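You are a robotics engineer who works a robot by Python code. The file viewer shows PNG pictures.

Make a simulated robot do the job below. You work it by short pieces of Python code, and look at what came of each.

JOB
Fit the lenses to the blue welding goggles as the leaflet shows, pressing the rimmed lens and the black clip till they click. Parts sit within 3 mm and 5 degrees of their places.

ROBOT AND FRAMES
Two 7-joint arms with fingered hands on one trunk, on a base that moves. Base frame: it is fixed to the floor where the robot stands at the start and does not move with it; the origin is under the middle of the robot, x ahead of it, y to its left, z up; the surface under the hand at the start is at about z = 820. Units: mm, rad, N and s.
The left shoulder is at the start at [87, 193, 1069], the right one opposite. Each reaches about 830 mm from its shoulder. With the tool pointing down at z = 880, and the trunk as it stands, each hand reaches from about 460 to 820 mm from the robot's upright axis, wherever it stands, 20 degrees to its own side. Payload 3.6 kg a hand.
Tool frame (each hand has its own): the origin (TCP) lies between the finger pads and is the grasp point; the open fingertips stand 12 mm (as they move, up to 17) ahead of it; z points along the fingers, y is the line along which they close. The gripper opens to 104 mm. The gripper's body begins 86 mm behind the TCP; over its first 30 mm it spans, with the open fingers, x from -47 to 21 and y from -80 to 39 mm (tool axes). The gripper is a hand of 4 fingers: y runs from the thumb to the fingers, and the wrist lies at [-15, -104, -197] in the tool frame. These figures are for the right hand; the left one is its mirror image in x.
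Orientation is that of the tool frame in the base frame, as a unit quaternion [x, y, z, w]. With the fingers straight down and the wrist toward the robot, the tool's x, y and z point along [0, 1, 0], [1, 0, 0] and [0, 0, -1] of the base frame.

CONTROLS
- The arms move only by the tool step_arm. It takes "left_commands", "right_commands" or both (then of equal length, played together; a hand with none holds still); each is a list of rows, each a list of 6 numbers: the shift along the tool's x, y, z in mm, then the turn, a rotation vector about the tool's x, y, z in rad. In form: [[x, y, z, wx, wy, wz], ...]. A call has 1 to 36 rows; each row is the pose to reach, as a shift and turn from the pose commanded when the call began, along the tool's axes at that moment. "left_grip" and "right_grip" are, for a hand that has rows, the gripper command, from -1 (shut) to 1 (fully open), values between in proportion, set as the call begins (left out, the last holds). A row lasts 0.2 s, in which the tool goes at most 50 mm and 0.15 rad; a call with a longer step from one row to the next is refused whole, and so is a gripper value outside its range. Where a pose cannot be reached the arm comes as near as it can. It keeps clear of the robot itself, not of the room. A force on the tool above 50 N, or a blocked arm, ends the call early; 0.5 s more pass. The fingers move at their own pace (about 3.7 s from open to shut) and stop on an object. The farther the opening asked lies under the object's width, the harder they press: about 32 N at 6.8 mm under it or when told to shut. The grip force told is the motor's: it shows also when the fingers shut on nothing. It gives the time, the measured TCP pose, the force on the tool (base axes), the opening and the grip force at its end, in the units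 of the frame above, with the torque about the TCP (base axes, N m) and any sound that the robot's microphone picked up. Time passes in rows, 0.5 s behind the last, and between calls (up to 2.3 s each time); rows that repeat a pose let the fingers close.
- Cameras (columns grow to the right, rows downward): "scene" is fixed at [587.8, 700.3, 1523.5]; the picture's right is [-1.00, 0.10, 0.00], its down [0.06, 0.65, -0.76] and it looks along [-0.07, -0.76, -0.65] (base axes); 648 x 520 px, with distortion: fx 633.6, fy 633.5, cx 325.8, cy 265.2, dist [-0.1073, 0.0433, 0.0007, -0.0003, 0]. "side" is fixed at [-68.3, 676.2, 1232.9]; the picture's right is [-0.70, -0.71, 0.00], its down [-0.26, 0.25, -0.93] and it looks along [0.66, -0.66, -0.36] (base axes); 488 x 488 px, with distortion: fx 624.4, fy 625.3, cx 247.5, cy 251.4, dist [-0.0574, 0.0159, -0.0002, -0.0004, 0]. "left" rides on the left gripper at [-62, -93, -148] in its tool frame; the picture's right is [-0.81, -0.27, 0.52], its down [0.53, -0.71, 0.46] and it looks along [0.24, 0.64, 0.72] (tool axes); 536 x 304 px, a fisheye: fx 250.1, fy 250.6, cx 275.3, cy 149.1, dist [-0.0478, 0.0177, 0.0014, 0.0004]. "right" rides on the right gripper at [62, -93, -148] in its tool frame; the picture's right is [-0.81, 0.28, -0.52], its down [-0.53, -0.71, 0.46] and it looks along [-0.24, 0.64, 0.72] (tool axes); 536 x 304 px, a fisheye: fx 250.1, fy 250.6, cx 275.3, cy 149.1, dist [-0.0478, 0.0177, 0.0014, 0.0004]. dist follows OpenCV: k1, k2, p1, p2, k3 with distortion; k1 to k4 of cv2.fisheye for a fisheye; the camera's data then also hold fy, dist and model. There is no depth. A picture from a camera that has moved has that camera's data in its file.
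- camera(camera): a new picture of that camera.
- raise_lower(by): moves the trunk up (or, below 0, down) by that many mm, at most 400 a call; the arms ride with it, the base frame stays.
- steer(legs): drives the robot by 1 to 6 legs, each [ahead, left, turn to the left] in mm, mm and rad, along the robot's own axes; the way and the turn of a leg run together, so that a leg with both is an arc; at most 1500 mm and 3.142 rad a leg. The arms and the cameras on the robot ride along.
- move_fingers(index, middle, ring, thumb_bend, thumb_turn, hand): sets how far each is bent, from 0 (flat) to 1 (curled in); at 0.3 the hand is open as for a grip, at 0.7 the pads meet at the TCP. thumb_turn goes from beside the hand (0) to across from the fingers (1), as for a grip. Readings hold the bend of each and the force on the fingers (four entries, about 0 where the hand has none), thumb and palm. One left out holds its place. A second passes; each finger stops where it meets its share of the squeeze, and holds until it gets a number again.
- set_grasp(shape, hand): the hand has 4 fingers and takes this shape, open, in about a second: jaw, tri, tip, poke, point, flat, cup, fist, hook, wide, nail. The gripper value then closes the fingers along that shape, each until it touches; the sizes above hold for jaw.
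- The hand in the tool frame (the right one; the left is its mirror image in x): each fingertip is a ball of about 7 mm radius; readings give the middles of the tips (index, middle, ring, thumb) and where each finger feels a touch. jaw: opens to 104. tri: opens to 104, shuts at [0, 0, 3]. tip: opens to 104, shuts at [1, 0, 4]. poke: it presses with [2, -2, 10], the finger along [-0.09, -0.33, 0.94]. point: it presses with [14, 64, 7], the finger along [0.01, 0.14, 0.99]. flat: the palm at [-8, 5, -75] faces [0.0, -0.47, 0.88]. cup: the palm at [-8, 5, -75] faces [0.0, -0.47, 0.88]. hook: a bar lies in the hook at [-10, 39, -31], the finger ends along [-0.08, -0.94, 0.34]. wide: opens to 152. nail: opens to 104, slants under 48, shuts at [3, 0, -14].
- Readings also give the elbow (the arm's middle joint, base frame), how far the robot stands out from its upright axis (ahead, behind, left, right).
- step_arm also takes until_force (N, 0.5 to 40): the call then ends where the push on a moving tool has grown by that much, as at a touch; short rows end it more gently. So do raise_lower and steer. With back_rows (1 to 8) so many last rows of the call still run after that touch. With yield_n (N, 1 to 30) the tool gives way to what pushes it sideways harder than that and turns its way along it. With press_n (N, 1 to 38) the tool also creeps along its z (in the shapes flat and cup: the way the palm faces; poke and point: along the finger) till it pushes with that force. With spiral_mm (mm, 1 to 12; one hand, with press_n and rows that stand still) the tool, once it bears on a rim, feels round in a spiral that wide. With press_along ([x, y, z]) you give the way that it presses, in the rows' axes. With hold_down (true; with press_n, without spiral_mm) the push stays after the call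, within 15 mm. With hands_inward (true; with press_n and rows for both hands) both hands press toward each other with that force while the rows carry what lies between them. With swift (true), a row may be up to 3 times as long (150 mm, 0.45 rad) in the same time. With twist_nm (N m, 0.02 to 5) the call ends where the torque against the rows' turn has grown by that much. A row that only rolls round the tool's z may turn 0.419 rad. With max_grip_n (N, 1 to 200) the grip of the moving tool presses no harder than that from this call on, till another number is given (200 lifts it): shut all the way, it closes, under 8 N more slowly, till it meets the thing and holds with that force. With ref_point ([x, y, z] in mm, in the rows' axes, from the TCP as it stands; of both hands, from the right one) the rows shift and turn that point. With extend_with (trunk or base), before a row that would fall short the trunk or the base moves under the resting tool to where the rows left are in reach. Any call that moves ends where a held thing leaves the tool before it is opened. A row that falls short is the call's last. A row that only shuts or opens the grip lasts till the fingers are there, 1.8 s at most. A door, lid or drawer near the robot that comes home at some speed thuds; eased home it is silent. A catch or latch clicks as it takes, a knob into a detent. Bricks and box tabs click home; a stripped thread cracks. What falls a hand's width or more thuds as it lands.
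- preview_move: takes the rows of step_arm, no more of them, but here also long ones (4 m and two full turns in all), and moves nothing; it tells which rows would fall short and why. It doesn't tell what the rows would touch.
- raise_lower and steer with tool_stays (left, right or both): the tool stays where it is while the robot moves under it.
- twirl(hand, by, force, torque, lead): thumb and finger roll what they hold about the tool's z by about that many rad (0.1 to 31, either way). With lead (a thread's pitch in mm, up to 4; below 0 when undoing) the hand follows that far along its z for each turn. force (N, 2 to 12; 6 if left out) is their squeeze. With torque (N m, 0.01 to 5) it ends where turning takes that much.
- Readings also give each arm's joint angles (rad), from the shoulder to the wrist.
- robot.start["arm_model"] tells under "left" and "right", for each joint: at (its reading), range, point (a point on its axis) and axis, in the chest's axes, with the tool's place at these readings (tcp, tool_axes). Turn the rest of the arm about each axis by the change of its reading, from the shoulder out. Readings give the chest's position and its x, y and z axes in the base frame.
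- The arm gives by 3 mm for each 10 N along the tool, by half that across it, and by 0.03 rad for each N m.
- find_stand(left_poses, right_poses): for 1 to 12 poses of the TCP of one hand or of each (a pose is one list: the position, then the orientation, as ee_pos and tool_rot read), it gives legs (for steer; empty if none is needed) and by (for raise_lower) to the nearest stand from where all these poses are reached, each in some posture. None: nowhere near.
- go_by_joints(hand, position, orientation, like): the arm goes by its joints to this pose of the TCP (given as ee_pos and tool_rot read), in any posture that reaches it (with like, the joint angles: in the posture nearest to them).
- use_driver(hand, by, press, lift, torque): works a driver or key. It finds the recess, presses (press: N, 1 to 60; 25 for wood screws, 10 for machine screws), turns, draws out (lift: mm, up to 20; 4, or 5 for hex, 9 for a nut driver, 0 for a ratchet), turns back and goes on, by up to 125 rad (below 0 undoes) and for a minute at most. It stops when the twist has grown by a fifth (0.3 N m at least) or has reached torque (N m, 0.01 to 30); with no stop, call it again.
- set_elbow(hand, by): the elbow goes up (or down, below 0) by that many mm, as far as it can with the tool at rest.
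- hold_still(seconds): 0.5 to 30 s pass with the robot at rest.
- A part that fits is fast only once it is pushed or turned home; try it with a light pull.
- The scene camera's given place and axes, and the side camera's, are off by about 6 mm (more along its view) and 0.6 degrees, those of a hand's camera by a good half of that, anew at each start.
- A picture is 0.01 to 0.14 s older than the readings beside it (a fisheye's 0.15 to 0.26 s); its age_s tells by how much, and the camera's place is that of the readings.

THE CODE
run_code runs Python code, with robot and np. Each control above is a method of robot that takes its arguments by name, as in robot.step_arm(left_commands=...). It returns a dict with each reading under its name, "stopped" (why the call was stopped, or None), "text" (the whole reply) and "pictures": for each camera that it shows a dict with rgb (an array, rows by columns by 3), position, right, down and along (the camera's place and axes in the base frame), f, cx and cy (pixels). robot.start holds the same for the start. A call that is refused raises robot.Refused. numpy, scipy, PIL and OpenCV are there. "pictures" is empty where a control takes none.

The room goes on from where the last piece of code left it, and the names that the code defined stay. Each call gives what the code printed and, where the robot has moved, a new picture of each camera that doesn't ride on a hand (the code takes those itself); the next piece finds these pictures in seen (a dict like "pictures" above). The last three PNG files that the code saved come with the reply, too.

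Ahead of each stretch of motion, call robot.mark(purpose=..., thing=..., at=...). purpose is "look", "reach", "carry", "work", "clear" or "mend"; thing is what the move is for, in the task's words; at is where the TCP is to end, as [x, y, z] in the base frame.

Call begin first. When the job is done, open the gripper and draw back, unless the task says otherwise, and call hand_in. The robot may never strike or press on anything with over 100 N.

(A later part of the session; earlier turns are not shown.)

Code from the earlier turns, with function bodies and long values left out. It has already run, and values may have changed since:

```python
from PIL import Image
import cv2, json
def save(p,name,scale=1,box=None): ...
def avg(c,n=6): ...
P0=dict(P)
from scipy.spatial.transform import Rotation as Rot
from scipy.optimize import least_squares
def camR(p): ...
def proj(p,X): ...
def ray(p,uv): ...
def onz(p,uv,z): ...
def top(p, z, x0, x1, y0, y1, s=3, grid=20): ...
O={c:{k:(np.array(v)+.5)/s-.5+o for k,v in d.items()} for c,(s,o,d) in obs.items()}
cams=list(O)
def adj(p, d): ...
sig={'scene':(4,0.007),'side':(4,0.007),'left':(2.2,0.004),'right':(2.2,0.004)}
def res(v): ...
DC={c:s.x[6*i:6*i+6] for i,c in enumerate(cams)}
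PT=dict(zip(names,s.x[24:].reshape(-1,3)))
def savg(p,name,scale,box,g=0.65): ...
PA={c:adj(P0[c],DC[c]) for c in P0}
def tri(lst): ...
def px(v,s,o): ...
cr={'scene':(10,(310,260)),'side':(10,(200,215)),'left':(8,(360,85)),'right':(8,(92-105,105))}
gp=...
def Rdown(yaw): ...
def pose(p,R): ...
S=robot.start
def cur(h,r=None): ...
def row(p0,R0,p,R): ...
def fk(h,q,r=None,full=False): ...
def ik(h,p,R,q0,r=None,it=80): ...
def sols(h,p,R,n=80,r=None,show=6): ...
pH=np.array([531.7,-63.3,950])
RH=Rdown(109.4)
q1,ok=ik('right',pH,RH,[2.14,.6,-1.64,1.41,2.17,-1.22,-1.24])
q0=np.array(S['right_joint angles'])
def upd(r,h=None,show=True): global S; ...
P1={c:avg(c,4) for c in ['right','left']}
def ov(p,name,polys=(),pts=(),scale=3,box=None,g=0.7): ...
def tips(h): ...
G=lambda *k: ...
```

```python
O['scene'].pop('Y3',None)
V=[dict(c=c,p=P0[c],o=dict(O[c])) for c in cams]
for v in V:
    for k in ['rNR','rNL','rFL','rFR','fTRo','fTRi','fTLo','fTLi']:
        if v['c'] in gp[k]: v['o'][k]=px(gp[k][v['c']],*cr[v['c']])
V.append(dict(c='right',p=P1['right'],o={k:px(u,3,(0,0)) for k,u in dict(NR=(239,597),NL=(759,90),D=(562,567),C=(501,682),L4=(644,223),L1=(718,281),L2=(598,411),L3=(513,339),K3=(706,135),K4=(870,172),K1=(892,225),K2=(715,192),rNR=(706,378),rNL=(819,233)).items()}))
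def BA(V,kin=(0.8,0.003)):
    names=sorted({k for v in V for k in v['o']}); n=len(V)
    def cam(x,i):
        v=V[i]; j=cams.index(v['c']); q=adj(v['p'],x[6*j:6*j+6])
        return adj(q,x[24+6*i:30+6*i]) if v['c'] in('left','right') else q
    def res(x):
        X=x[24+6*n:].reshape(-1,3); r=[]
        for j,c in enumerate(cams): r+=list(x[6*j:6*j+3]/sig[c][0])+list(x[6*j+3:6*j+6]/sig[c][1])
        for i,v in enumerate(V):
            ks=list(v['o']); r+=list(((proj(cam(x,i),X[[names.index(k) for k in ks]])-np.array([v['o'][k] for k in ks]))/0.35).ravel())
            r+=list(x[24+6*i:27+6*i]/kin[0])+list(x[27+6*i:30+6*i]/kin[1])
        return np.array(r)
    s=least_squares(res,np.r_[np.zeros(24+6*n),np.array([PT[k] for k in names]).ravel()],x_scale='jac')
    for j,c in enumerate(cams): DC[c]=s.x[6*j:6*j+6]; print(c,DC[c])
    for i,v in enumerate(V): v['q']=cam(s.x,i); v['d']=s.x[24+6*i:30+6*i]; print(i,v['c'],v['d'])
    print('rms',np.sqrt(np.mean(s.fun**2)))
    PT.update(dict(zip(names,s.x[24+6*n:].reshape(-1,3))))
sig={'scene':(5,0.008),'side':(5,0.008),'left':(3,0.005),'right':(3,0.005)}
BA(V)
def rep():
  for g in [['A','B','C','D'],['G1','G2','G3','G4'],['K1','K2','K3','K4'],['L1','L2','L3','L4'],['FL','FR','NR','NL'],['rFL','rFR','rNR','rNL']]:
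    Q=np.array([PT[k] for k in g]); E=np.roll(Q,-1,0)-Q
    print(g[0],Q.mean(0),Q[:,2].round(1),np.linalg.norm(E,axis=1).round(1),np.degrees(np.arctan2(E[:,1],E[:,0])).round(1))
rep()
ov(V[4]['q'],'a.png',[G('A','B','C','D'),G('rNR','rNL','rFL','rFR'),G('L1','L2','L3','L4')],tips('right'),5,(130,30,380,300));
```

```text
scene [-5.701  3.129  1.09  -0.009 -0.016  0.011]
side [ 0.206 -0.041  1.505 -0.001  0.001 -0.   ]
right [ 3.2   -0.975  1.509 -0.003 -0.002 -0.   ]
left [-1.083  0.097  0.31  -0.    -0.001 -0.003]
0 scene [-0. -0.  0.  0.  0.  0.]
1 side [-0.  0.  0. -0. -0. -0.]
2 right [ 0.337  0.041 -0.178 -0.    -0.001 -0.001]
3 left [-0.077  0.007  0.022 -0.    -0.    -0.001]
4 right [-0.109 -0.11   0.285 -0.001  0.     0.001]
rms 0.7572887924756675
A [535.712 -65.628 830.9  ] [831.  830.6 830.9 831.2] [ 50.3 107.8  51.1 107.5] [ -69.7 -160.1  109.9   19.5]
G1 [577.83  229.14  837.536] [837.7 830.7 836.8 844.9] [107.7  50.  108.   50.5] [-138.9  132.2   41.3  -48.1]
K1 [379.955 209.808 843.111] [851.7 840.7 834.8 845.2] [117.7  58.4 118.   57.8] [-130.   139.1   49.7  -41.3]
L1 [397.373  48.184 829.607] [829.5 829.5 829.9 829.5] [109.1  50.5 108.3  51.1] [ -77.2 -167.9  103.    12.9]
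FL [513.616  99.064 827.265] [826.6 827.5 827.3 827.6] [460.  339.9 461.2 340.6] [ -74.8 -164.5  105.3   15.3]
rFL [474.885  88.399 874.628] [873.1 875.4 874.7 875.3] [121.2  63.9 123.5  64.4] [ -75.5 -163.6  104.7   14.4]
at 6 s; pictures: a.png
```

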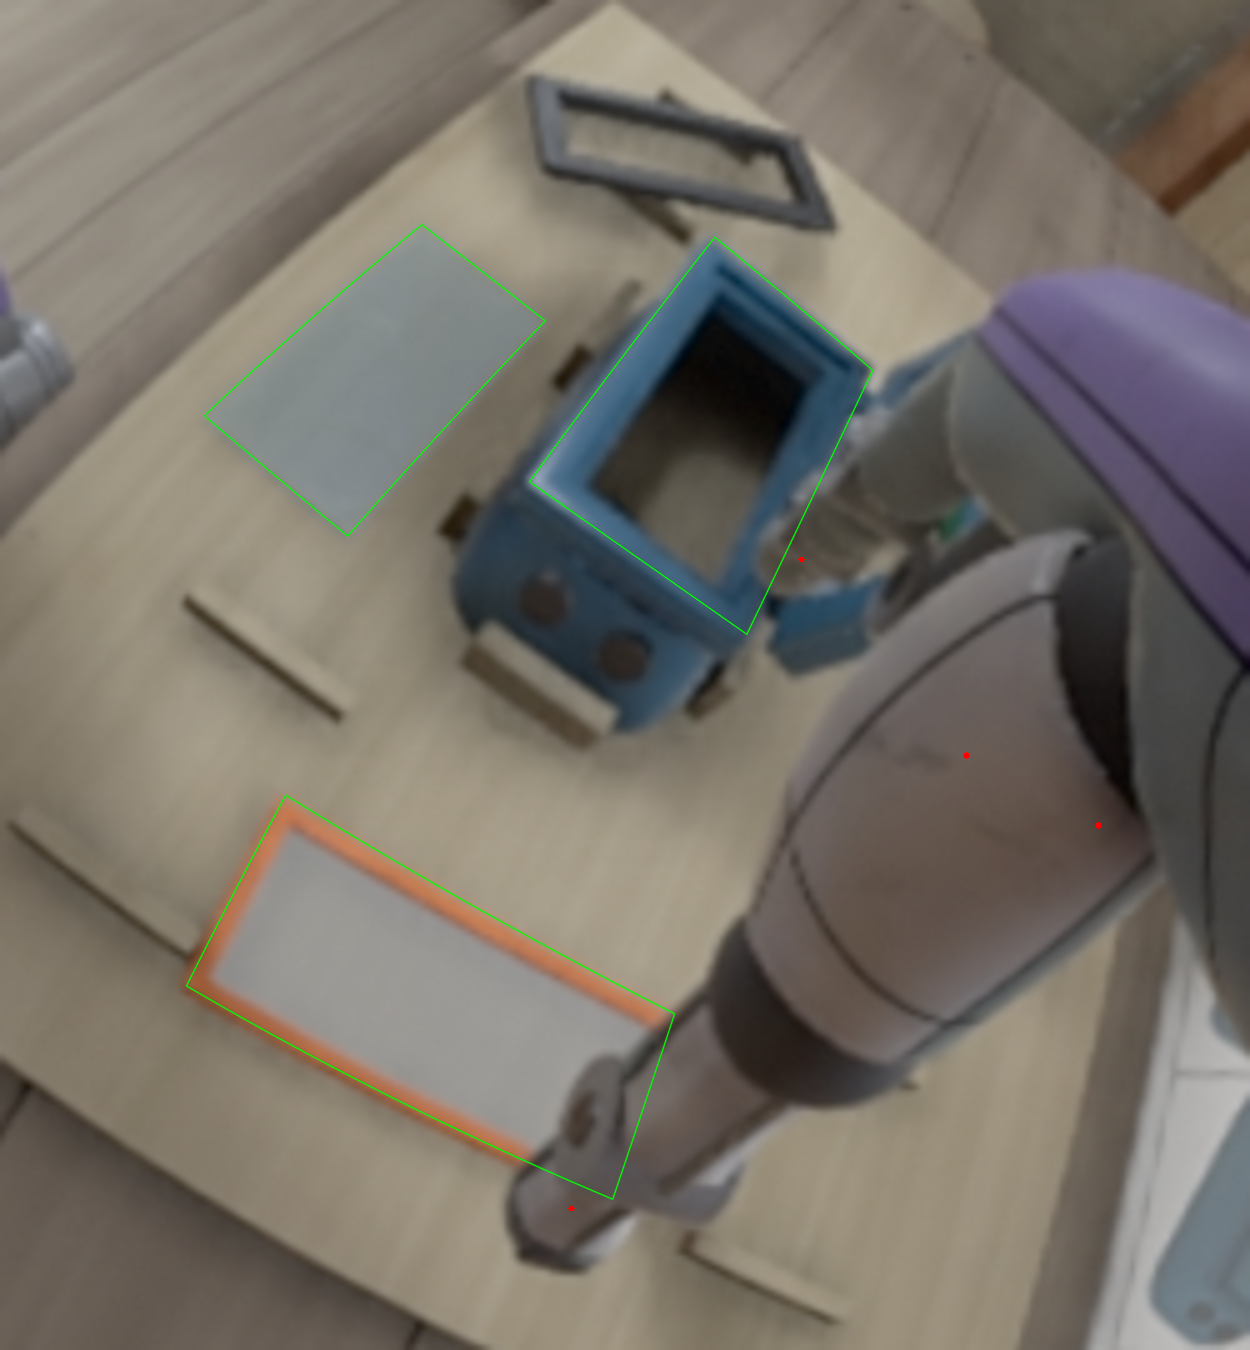

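```python
from scipy.spatial.transform import Slerp
CMD={'right':(pH.copy(),RH.copy()),'left':cur('left')}
def gv(w): return float(np.clip(w/52-1,-1,1))
def path(p0,R0,wps,step=30,rstep=0.12,nmin=1):
    out=[];p,R=p0,R0
    for p1,R1 in wps:
        p1=np.array(p1,float); rv=Rot.from_matrix(R.T@R1).as_rotvec()
        n=max(nmin,int(np.ceil(max(np.linalg.norm(p1-p)/step,np.linalg.norm(rv)/rstep))))
        for i in range(1,n+1): out.append((p+(p1-p)*i/n,R@Rot.from_rotvec(rv*i/n).as_matrix()))
        p,R=p1,R1
    return out
def play(h,poses,grip=None,preview=False,**kw):
    p0,R0=CMD[h]; rows=[row(p0,R0,p,R) for p,R in poses]
    if preview: print(robot.preview_move(**{h+'_commands':rows})['text']); return
    a={h+'_commands':rows}
    if grip is not None: a[h+'_grip']=grip
    r=upd(robot.step_arm(**a,**kw),h)
    if r['stopped'] or 'press_n' in kw or 'yield_n' in kw: CMD[h]=(cur(h)[0],poses[-1][1] if 'yield_n' not in kw else cur(h)[1])
    else: CMD[h]=(np.array(poses[-1][0],float),poses[-1][1])
    print('stopped:',r['stopped']); return r
def mv(h,wps,grip=None,step=30,rstep=0.12,nmin=1,**kw):
    return play(h,path(*CMD[h],wps,step,rstep,nmin),grip,**kw)
robot.mark(purpose='reach',thing='rimmed lens',at=[535.7,-65.6,836])
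r=mv('right',[([535.7,-65.6,852],Rdown(109.7))],gv(62),step=12)
P2={c:avg(c,4) for c in ['right','left','side']}
ov(adj(P2['right'],DC['right']),'a.png',[G('A','B','C','D'),G('rNR','rNL','rFL','rFR'),G('L1','L2','L3','L4')],tips('right'),4,(100,0,420,304))
savg(P2['left'],'b.png',8,(380,20,520,140));
```

```text
clock: 8.2
right_ee_pos: [536.2, -66.6, 853.7]
right_tool_rot: [-0.169, 0.986, 0.001, 0.0]
right_ft_force: [0.3, 0.0, -0.1]
right_wrist_torque: [0.04, -0.02, 0.0]
right_gripper_width: 61.5
right_grasp_force: 0.0
right_shape: nail
right_bend: [0.49, 0.93, 0.95, 0.38, 1.0]
right_finger forces: [0.0, 0.1, 0.1, 0.0, 0.0, 0.1]
right_fingertips: [[-0.2, 37.9, -4.2], [-8.8, -4.5, -46.8], [-24.8, -6.6, -54.7], [0.4, -38.1, -4.6]]
right_joint angles: [2.101, 0.597, -1.517, 1.389, 2.107, -1.307, -1.203]
right joints allow a turn about the tool's z of: [3.84, -1.92]
chest position: [71.9, -0.2, 1079.2]
stopped: None
at 8 s; pictures: scene, side, a.png, b.png
```

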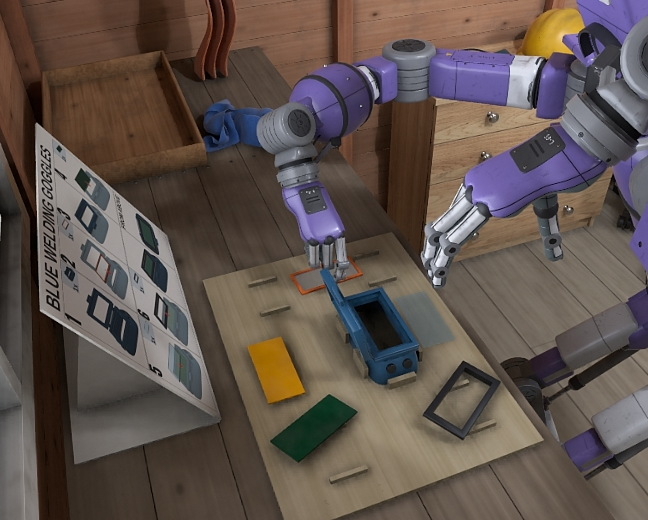

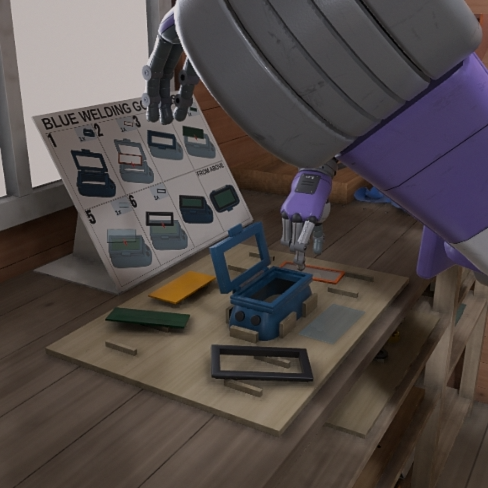

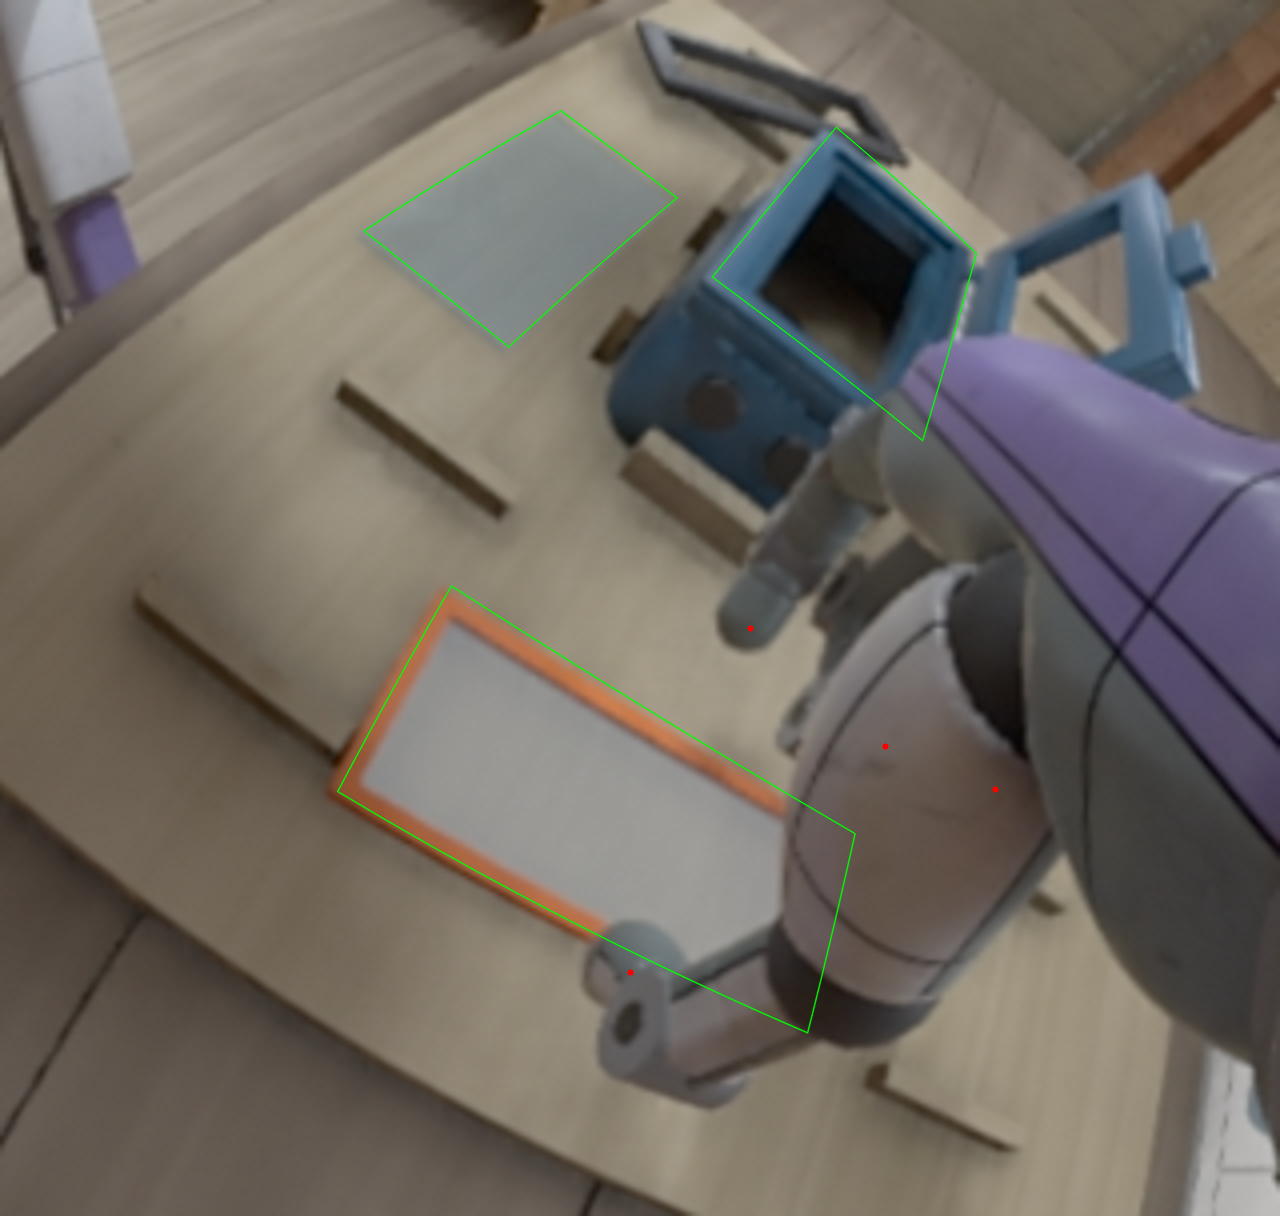

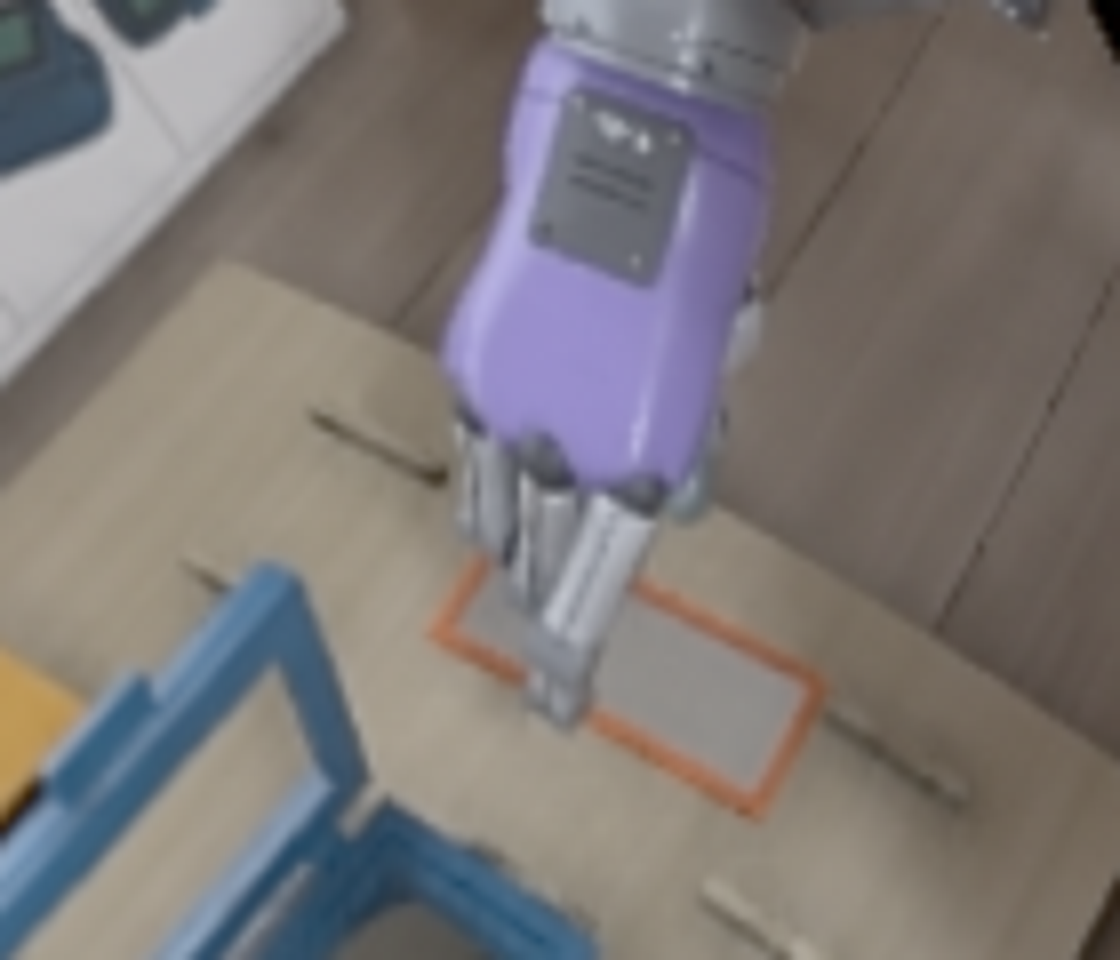

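```python
V.append(dict(c='right',p=P2['right'],o={k:px(u,4,(100,0)) for k,u in dict(D=(443,591),C=(331,785),L4=(556,111),L1=(677,199),L2=(503,351),L3=(356,235),rNR=(706,284),rNL=(826,128),K3=(637,19),K1=(908,157)).items()}))
BA(V);rep()
im=top(V[5]['q'],831,465,600,-120,0,8,10)
Image.fromarray(im).save('a.png')
ov(V[5]['q'],'b.png',[],tips('right'),10,(230,100,340,290),1.0)
savg(P2['side'],'c.png',12,(265,190,355,290));print(tips('right'))
```

```text
scene [-5.524  3.741 -0.868 -0.01  -0.016  0.01 ]
side [ 0.057  0.603 -1.176 -0.003  0.001 -0.   ]
right [ 2.926 -0.42   1.057 -0.004 -0.002  0.   ]
left [-1.172  0.999  0.305 -0.001 -0.001 -0.002]
0 scene [-0.  0. -0.  0.  0. -0.]
1 side [-0. -0.  0. -0. -0.  0.]
2 right [ 0.277  0.079 -0.002 -0.    -0.001 -0.002]
3 left [-0.084  0.071  0.022 -0.    -0.    -0.001]
4 right [-0.698  0.169  0.787 -0.    -0.     0.002]
5 right [ 0.629 -0.278 -0.71  -0.001  0.001  0.   ]
rms 0.8250645853104527
A [535.473 -65.855 828.39 ] [828.5 828.  828.8 828.3] [ 50.6 108.5  50.6 107.8] [ -69.7 -160.3  109.5   19.7]
G1 [577.692 230.066 835.431] [835.6 828.6 834.8 842.8] [108.   50.2 108.4  50.7] [-138.9  132.2   41.3  -48.1]
K1 [379.101 210.679 841.218] [849.9 838.7 832.9 843.4] [117.9  58.6 118.4  57.8] [-129.9  139.1   49.7  -41.4]
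L1 [396.728  48.481 827.442] [827.8 827.1 827.4 827.5] [109.8  51.  109.1  51.7] [ -77.4 -167.7  103.    13.1]
FL [513.314  99.419 824.986] [824.6 824.9 824.7 825.8] [461.7 341.3 463.1 341.7] [ -74.8 -164.5  105.3   15.2]
rFL [474.522  88.757 872.466] [871.2 873.2 872.3 873.2] [121.7  63.8 124.   64.8] [ -75.5 -163.5  105.    14.4]
[[ 523.769  -30.805  857.975]
 [ 546.012  -68.005  900.494]
 [ 561.801  -64.672  908.395]
 [ 548.512 -102.667  858.225]]
at 8 s; pictures: a.png, b.png, c.png
```

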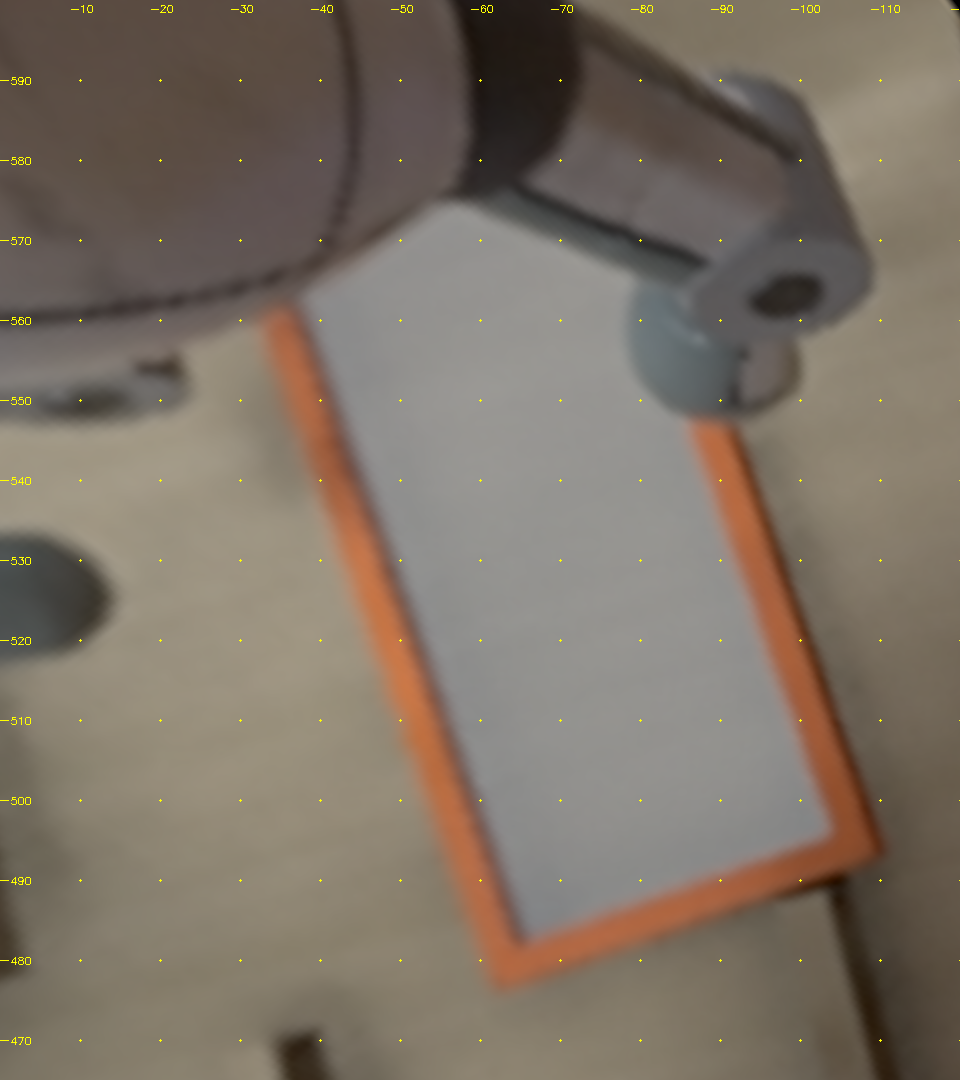

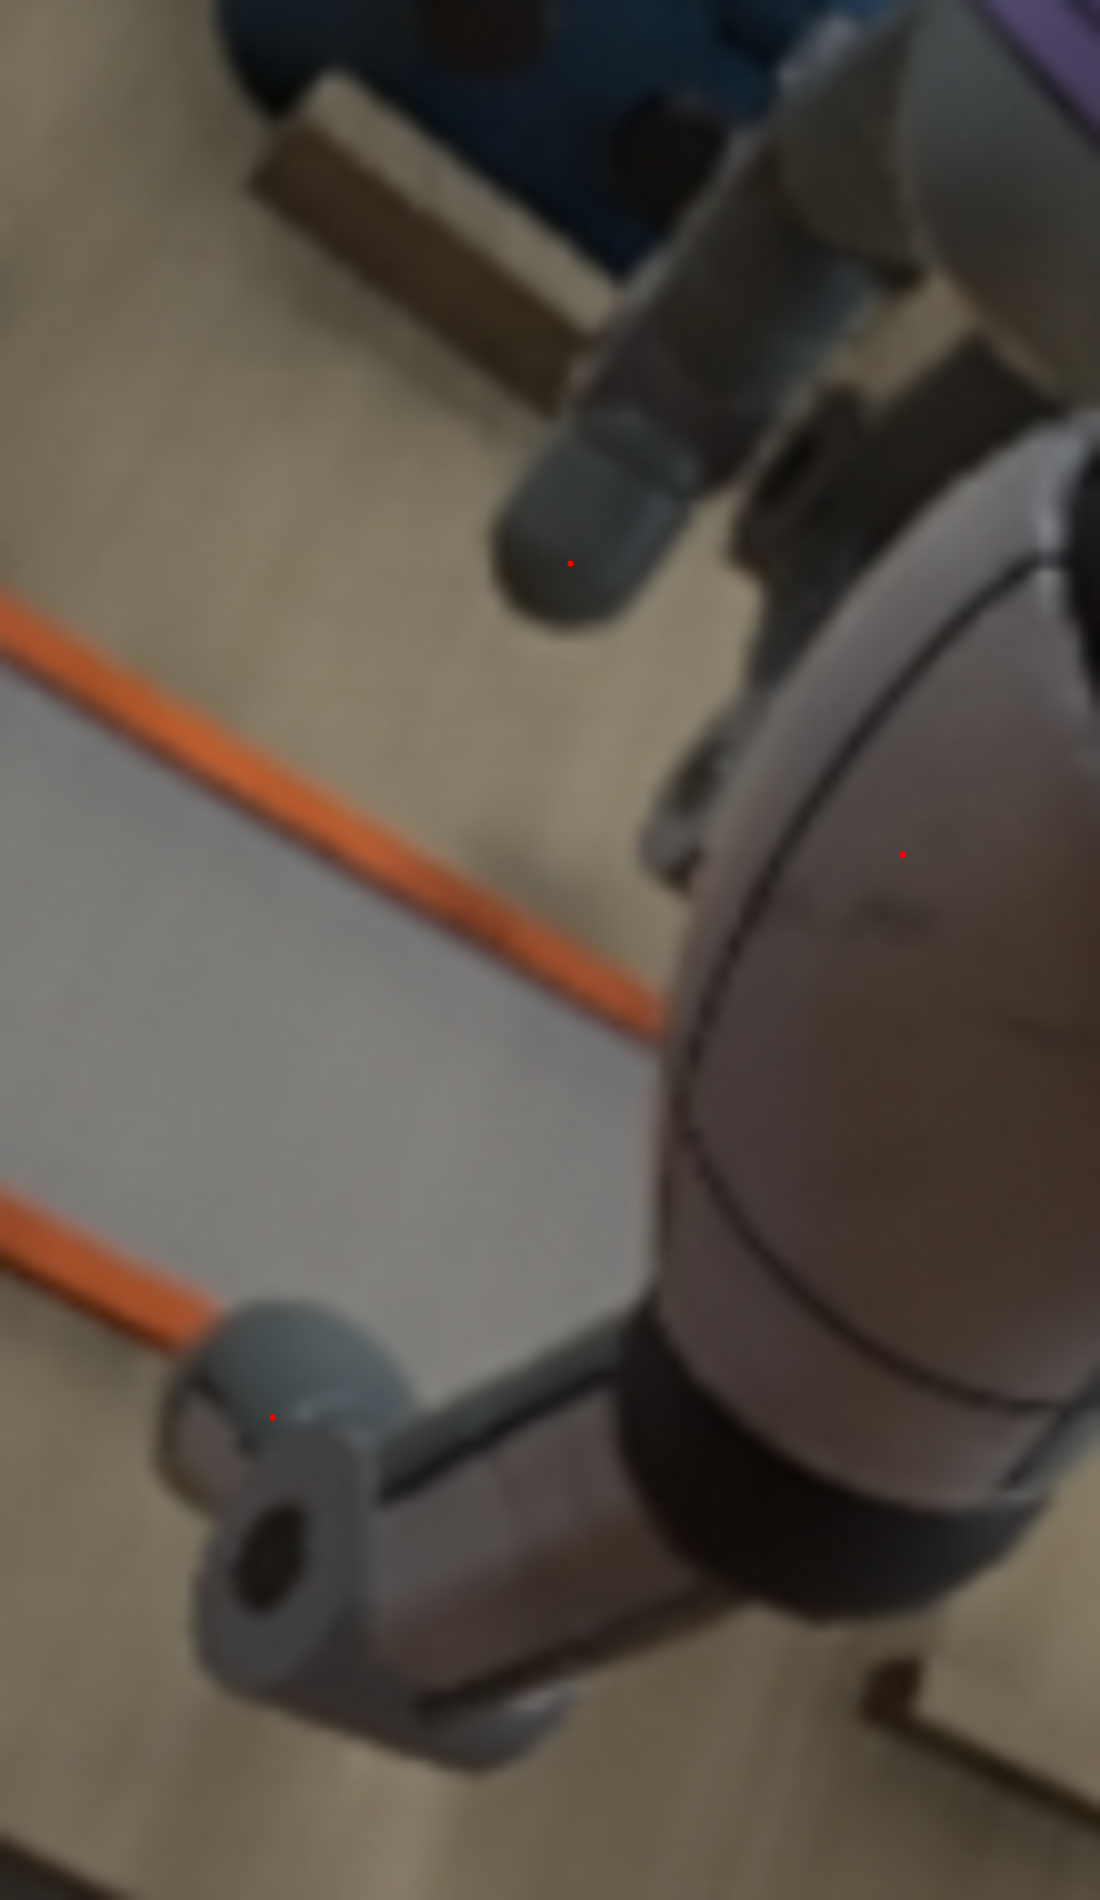

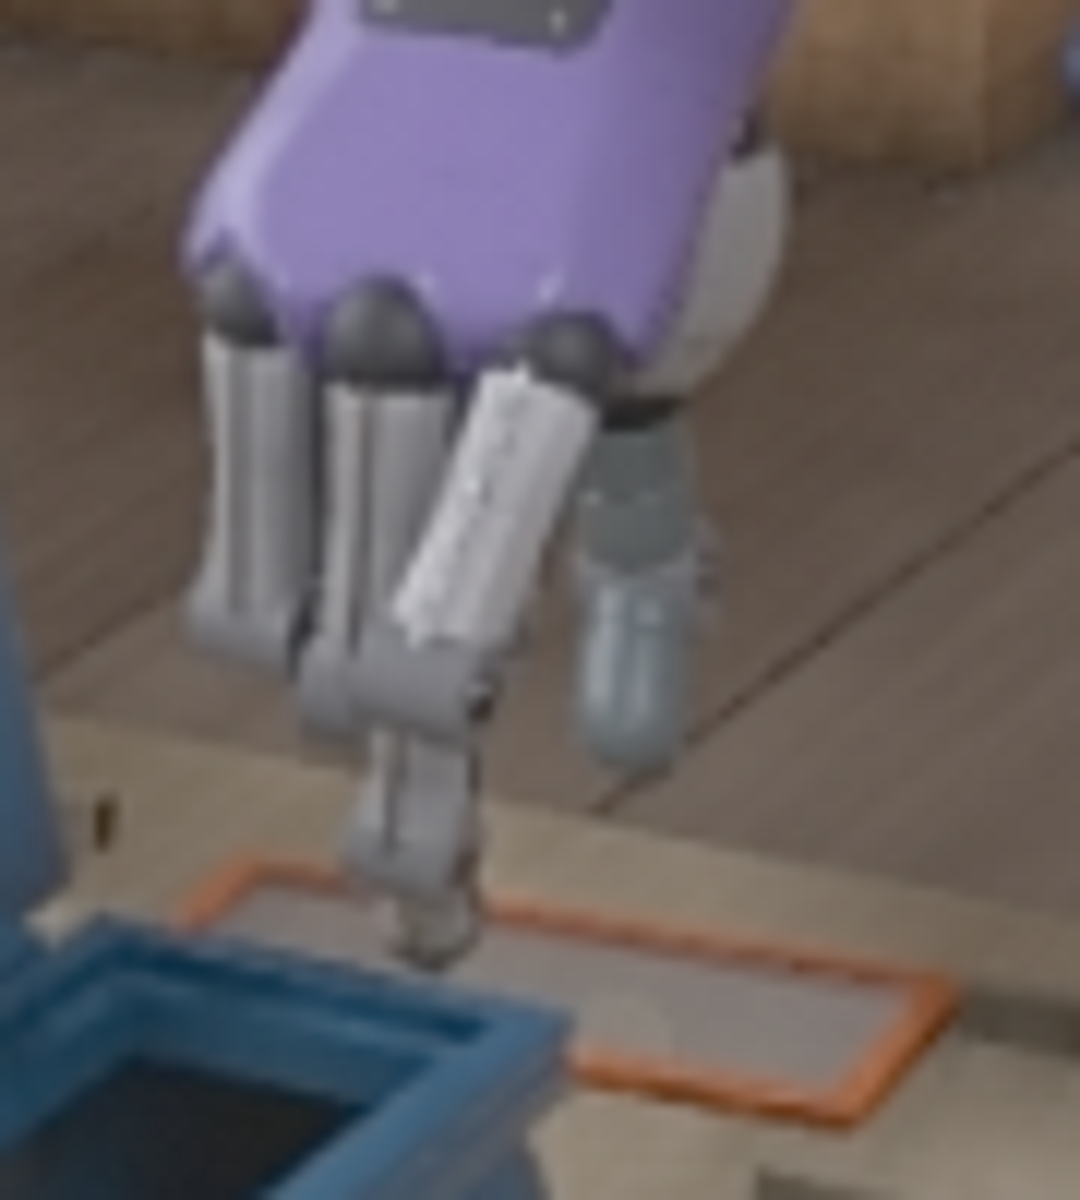

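```python
r=mv('right',[([535.1,-65.0,836],Rdown(109.7)),([535.1,-65.0,824],Rdown(109.7))],gv(56),step=4,nmin=8,until_force=2.5)
P3={c:avg(c,3) for c in ['right']}
ov(adj(P3['right'],DC['right']),'a.png',[G('A','B','C','D')],tips('right'),6,(150,100,350,304));print(tips('right'))
```

```text
clock: 11.8
right_ee_pos: [535.7, -65.0, 829.6]
right_tool_rot: [-0.169, 0.986, 0.0, 0.001]
right_ft_force: [-0.6, 0.0, 1.7]
right_wrist_torque: [-0.01, -0.03, 0.0]
right_gripper_width: 56.0
right_grasp_force: 0.1
right_shape: nail
right_bend: [0.53, 0.93, 0.95, 0.38, 1.0]
right_finger forces: [0.8, 0.1, 0.0, 0.0, 1.1, 0.0]
right_fingertips: [[0.2, 35.5, -8.1], [-8.8, -4.5, -46.8], [-24.8, -6.6, -54.7], [0.0, -36.0, -8.9]]
right_touch: [[3.3, 34.1, 1.0], -, -, [-3.9, -34.0, 0.8]]
right_joint angles: [2.054, 0.592, -1.517, 1.384, 2.079, -1.279, -1.22]
right joints allow a turn about the tool's z of: [3.84, -1.92]
chest position: [71.6, -0.2, 1079.2]
stopped in row 16 (right hand): the force on the tool changed by as much as was asked; the commanded pose now lies on the row's line, as far along as the tool got
stopped: stopped in row 16 (right hand): the force on the tool changed by as much as was asked; the commanded pose now lies on the row's line, as far along as the tool got
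[[523.673 -31.596 837.688]
 [545.404 -66.328 876.419]
 [561.175 -62.983 884.351]
 [547.671 -98.948 838.512]]
at 12 s; pictures: scene, side, a.png
```

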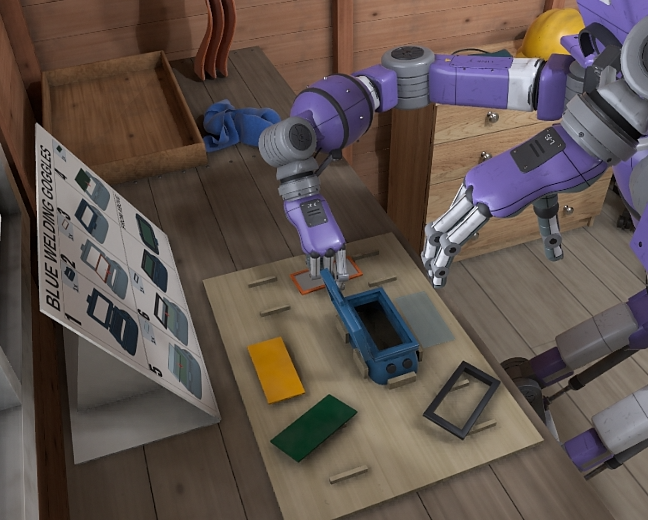

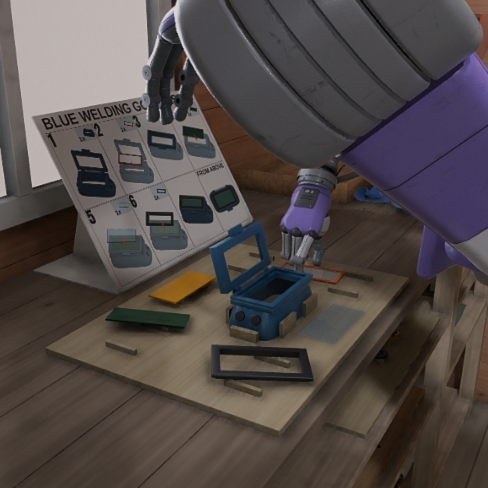

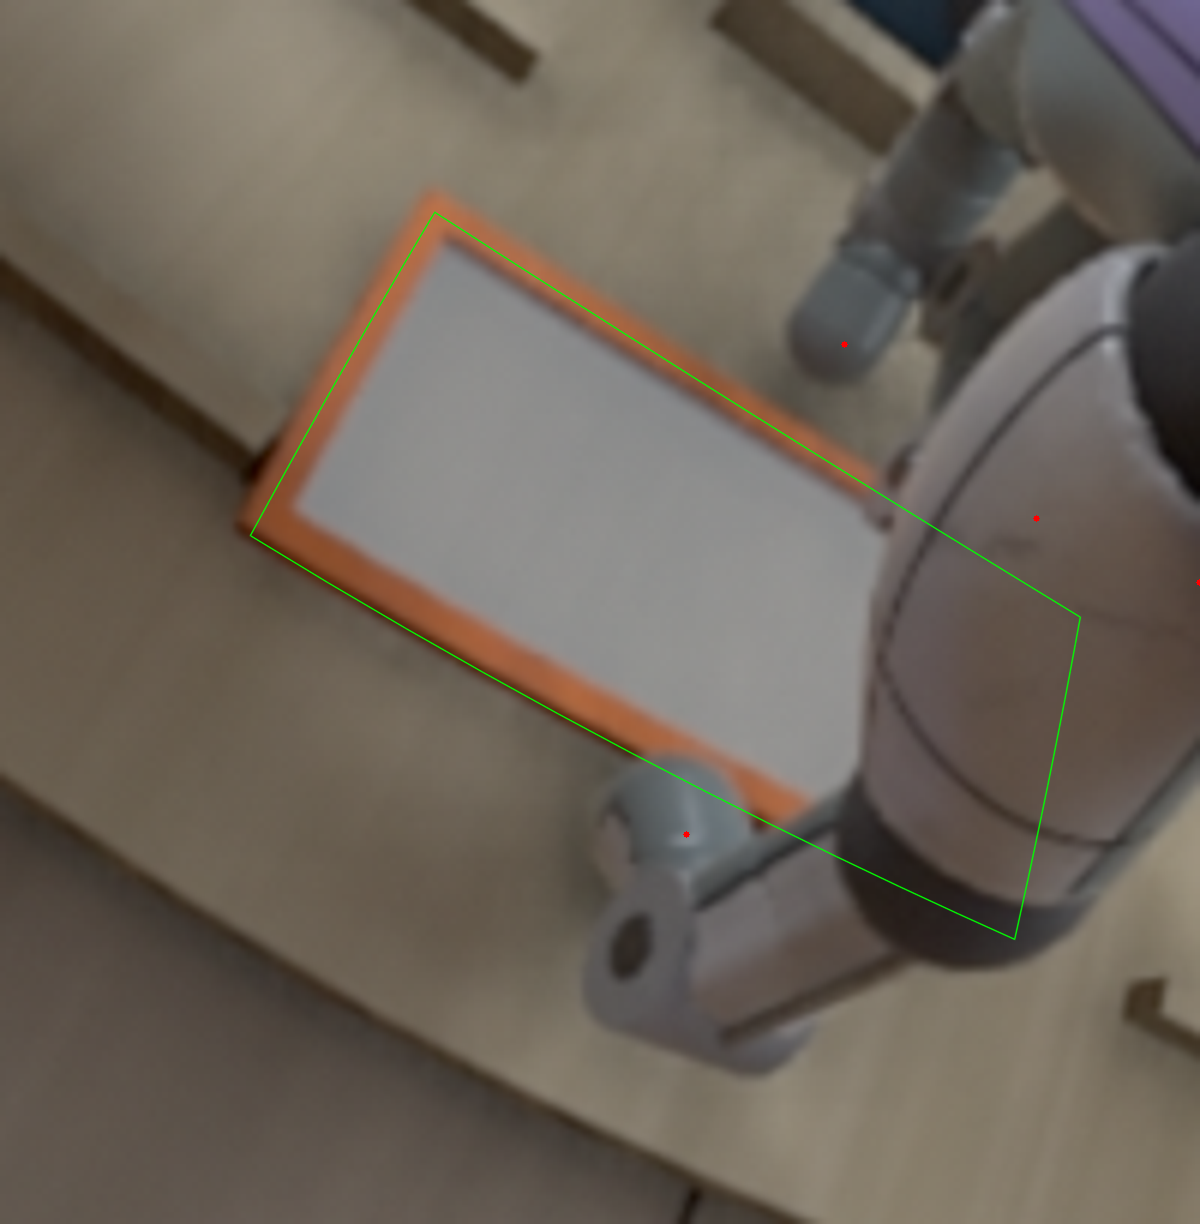

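```python
def still(h,n,grip=None,**kw): return play(h,[CMD[h]]*n,grip,**kw)
r=still('right',8,gv(48),press_n=3,max_grip_n=6)
P3={c:avg(c,3) for c in ['right']}
ov(adj(P3['right'],DC['right']),'a.png',[],tips('right'),5,(150,100,350,304));print(tips('right'))
```

```text
clock: 14.3
right_ee_pos: [534.9, -64.2, 825.4]
right_tool_rot: [-0.169, 0.986, 0.002, 0.0]
right_ft_force: [-0.1, 0.2, 3.3]
right_mean force: [0.15, -0.29, 2.23]
right_wrist_torque: [0.09, 0.03, 0.0]
right_gripper_width: 50.3
right_grasp_force: 5.1
right_shape: nail
right_bend: [0.6, 0.98, 1.0, 0.39, 1.0]
right_finger forces: [3.4, 0.1, 0.0, 0.0, 2.7, 0.0]
right_fingertips: [[0.2, 29.7, -12.3], [-9.4, -4.5, -55.2], [-25.1, -4.8, -63.5], [0.1, -29.9, -13.6]]
right_touch: [[2.4, 25.6, -5.7], -, -, [-2.3, -24.7, -6.6]]
right_joint angles: [2.044, 0.592, -1.515, 1.379, 2.075, -1.274, -1.227]
right joints allow a turn about the tool's z of: [3.84, -1.92]
chest position: [71.8, -0.2, 1079.2]
stopped: None
[[524.829 -36.311 837.817]
 [545.299 -65.53  880.588]
 [560.209 -60.618 888.898]
 [544.772 -92.48  838.882]]
at 14 s; pictures: scene, side, a.png
```

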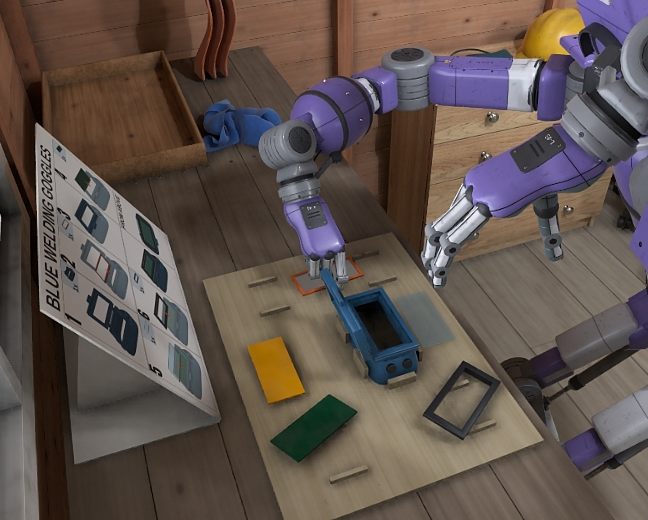

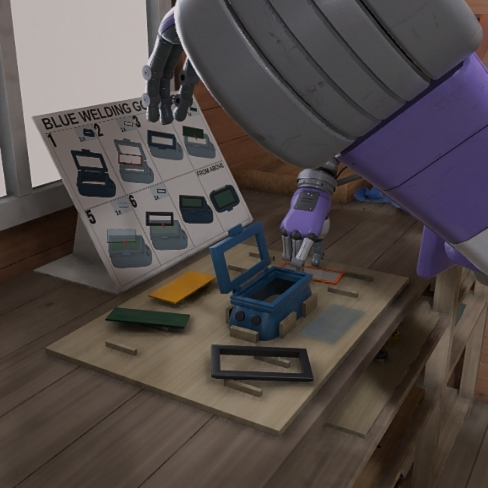

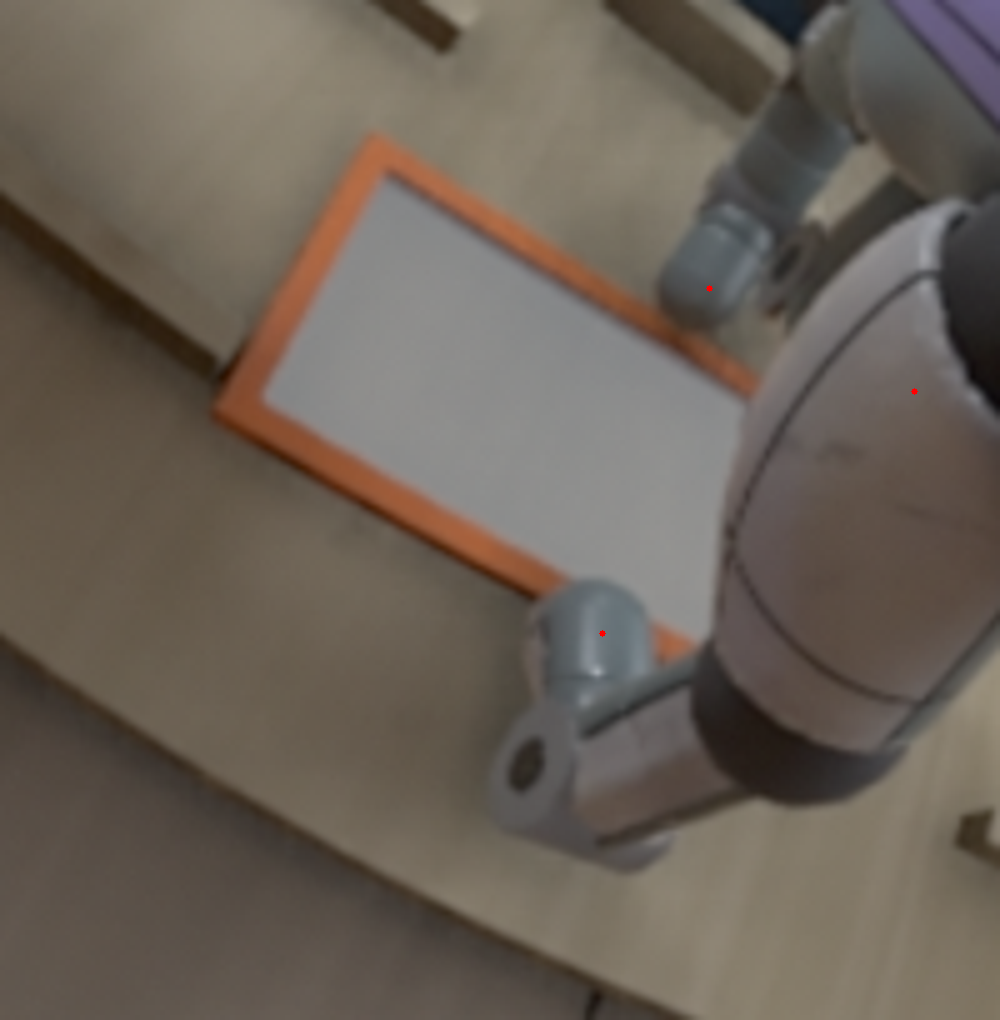

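```python
r=still('right',3,-1,press_n=3,max_grip_n=7)
if r['right_gripper_width']>47:
    robot.mark(purpose='carry',thing='rimmed lens',at=[474.5,88.6,875])
    p,R=CMD['right']
    r=mv('right',[(p+[0,0,8],R),(p+[0,0,40],R)],step=8,nmin=2)
P3={c:avg(c,3) for c in ['right','side']}
ov(adj(P3['right'],DC['right']),'a.png',[],tips('right'),5,(150,100,350,304));print(tips('right'))
savg(P3['side'],'c.png',10,(255,190,365,290));
```

```text
clock: 15.1
right_ee_pos: [534.9, -64.2, 825.5]
right_tool_rot: [-0.169, 0.986, 0.001, 0.0]
right_ft_force: [0.6, 0.6, 2.7]
right_mean force: [0.56, 0.05, 2.53]
right_wrist_torque: [0.02, 0.03, 0.0]
right_gripper_width: 50.3
right_grasp_force: 4.8
right_shape: nail
right_bend: [0.6, 0.98, 1.0, 0.39, 1.0]
right_finger forces: [2.9, 0.1, 0.1, 0.0, 2.4, 0.0]
right_fingertips: [[0.2, 29.7, -12.3], [-9.4, -4.5, -55.2], [-25.1, -4.8, -63.5], [-0.7, -30.5, -13.5]]
right_touch: [[1.3, 25.7, -7.0], -, -, [-1.7, -25.3, -6.3]]
right_joint angles: [2.044, 0.592, -1.515, 1.379, 2.075, -1.276, -1.229]
right joints allow a turn about the tool's z of: [3.84, -1.92]
chest position: [71.7, -0.2, 1079.2]
stopped: None
clock: 16.7
right_ee_pos: [534.1, -65.1, 862.6]
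right_tool_rot: [-0.169, 0.986, 0.001, 0.0]
right_ft_force: [-0.4, 0.5, -0.7]
right_wrist_torque: [0.0, 0.0, 0.01]
right_gripper_width: 44.4
right_grasp_force: 7.2
right_shape: nail
right_bend: [0.61, 1.0, 1.0, 0.41, 1.0]
right_finger forces: [6.8, 0.1, 0.0, 0.0, 6.7, 0.1]
right_fingertips: [[0.2, 29.6, -14.5], [-7.8, -3.3, -58.0], [-25.3, -4.6, -64.9], [1.2, -30.0, -14.8]]
right_touch: [[-3.8, 26.2, -6.7], -, -, [-2.3, -25.3, -6.4]]
right_joint angles: [2.096, 0.597, -1.477, 1.395, 2.091, -1.333, -1.178]
right joints allow a turn about the tool's z of: [3.84, -1.92]
chest position: [71.8, -0.2, 1079.2]
stopped: None
[[524.059 -37.285 877.158]
 [542.573 -65.728 920.596]
 [559.51  -61.14  927.499]
 [542.964 -93.816 877.34 ]]
at 17 s; pictures: scene, side, a.png, c.png
```

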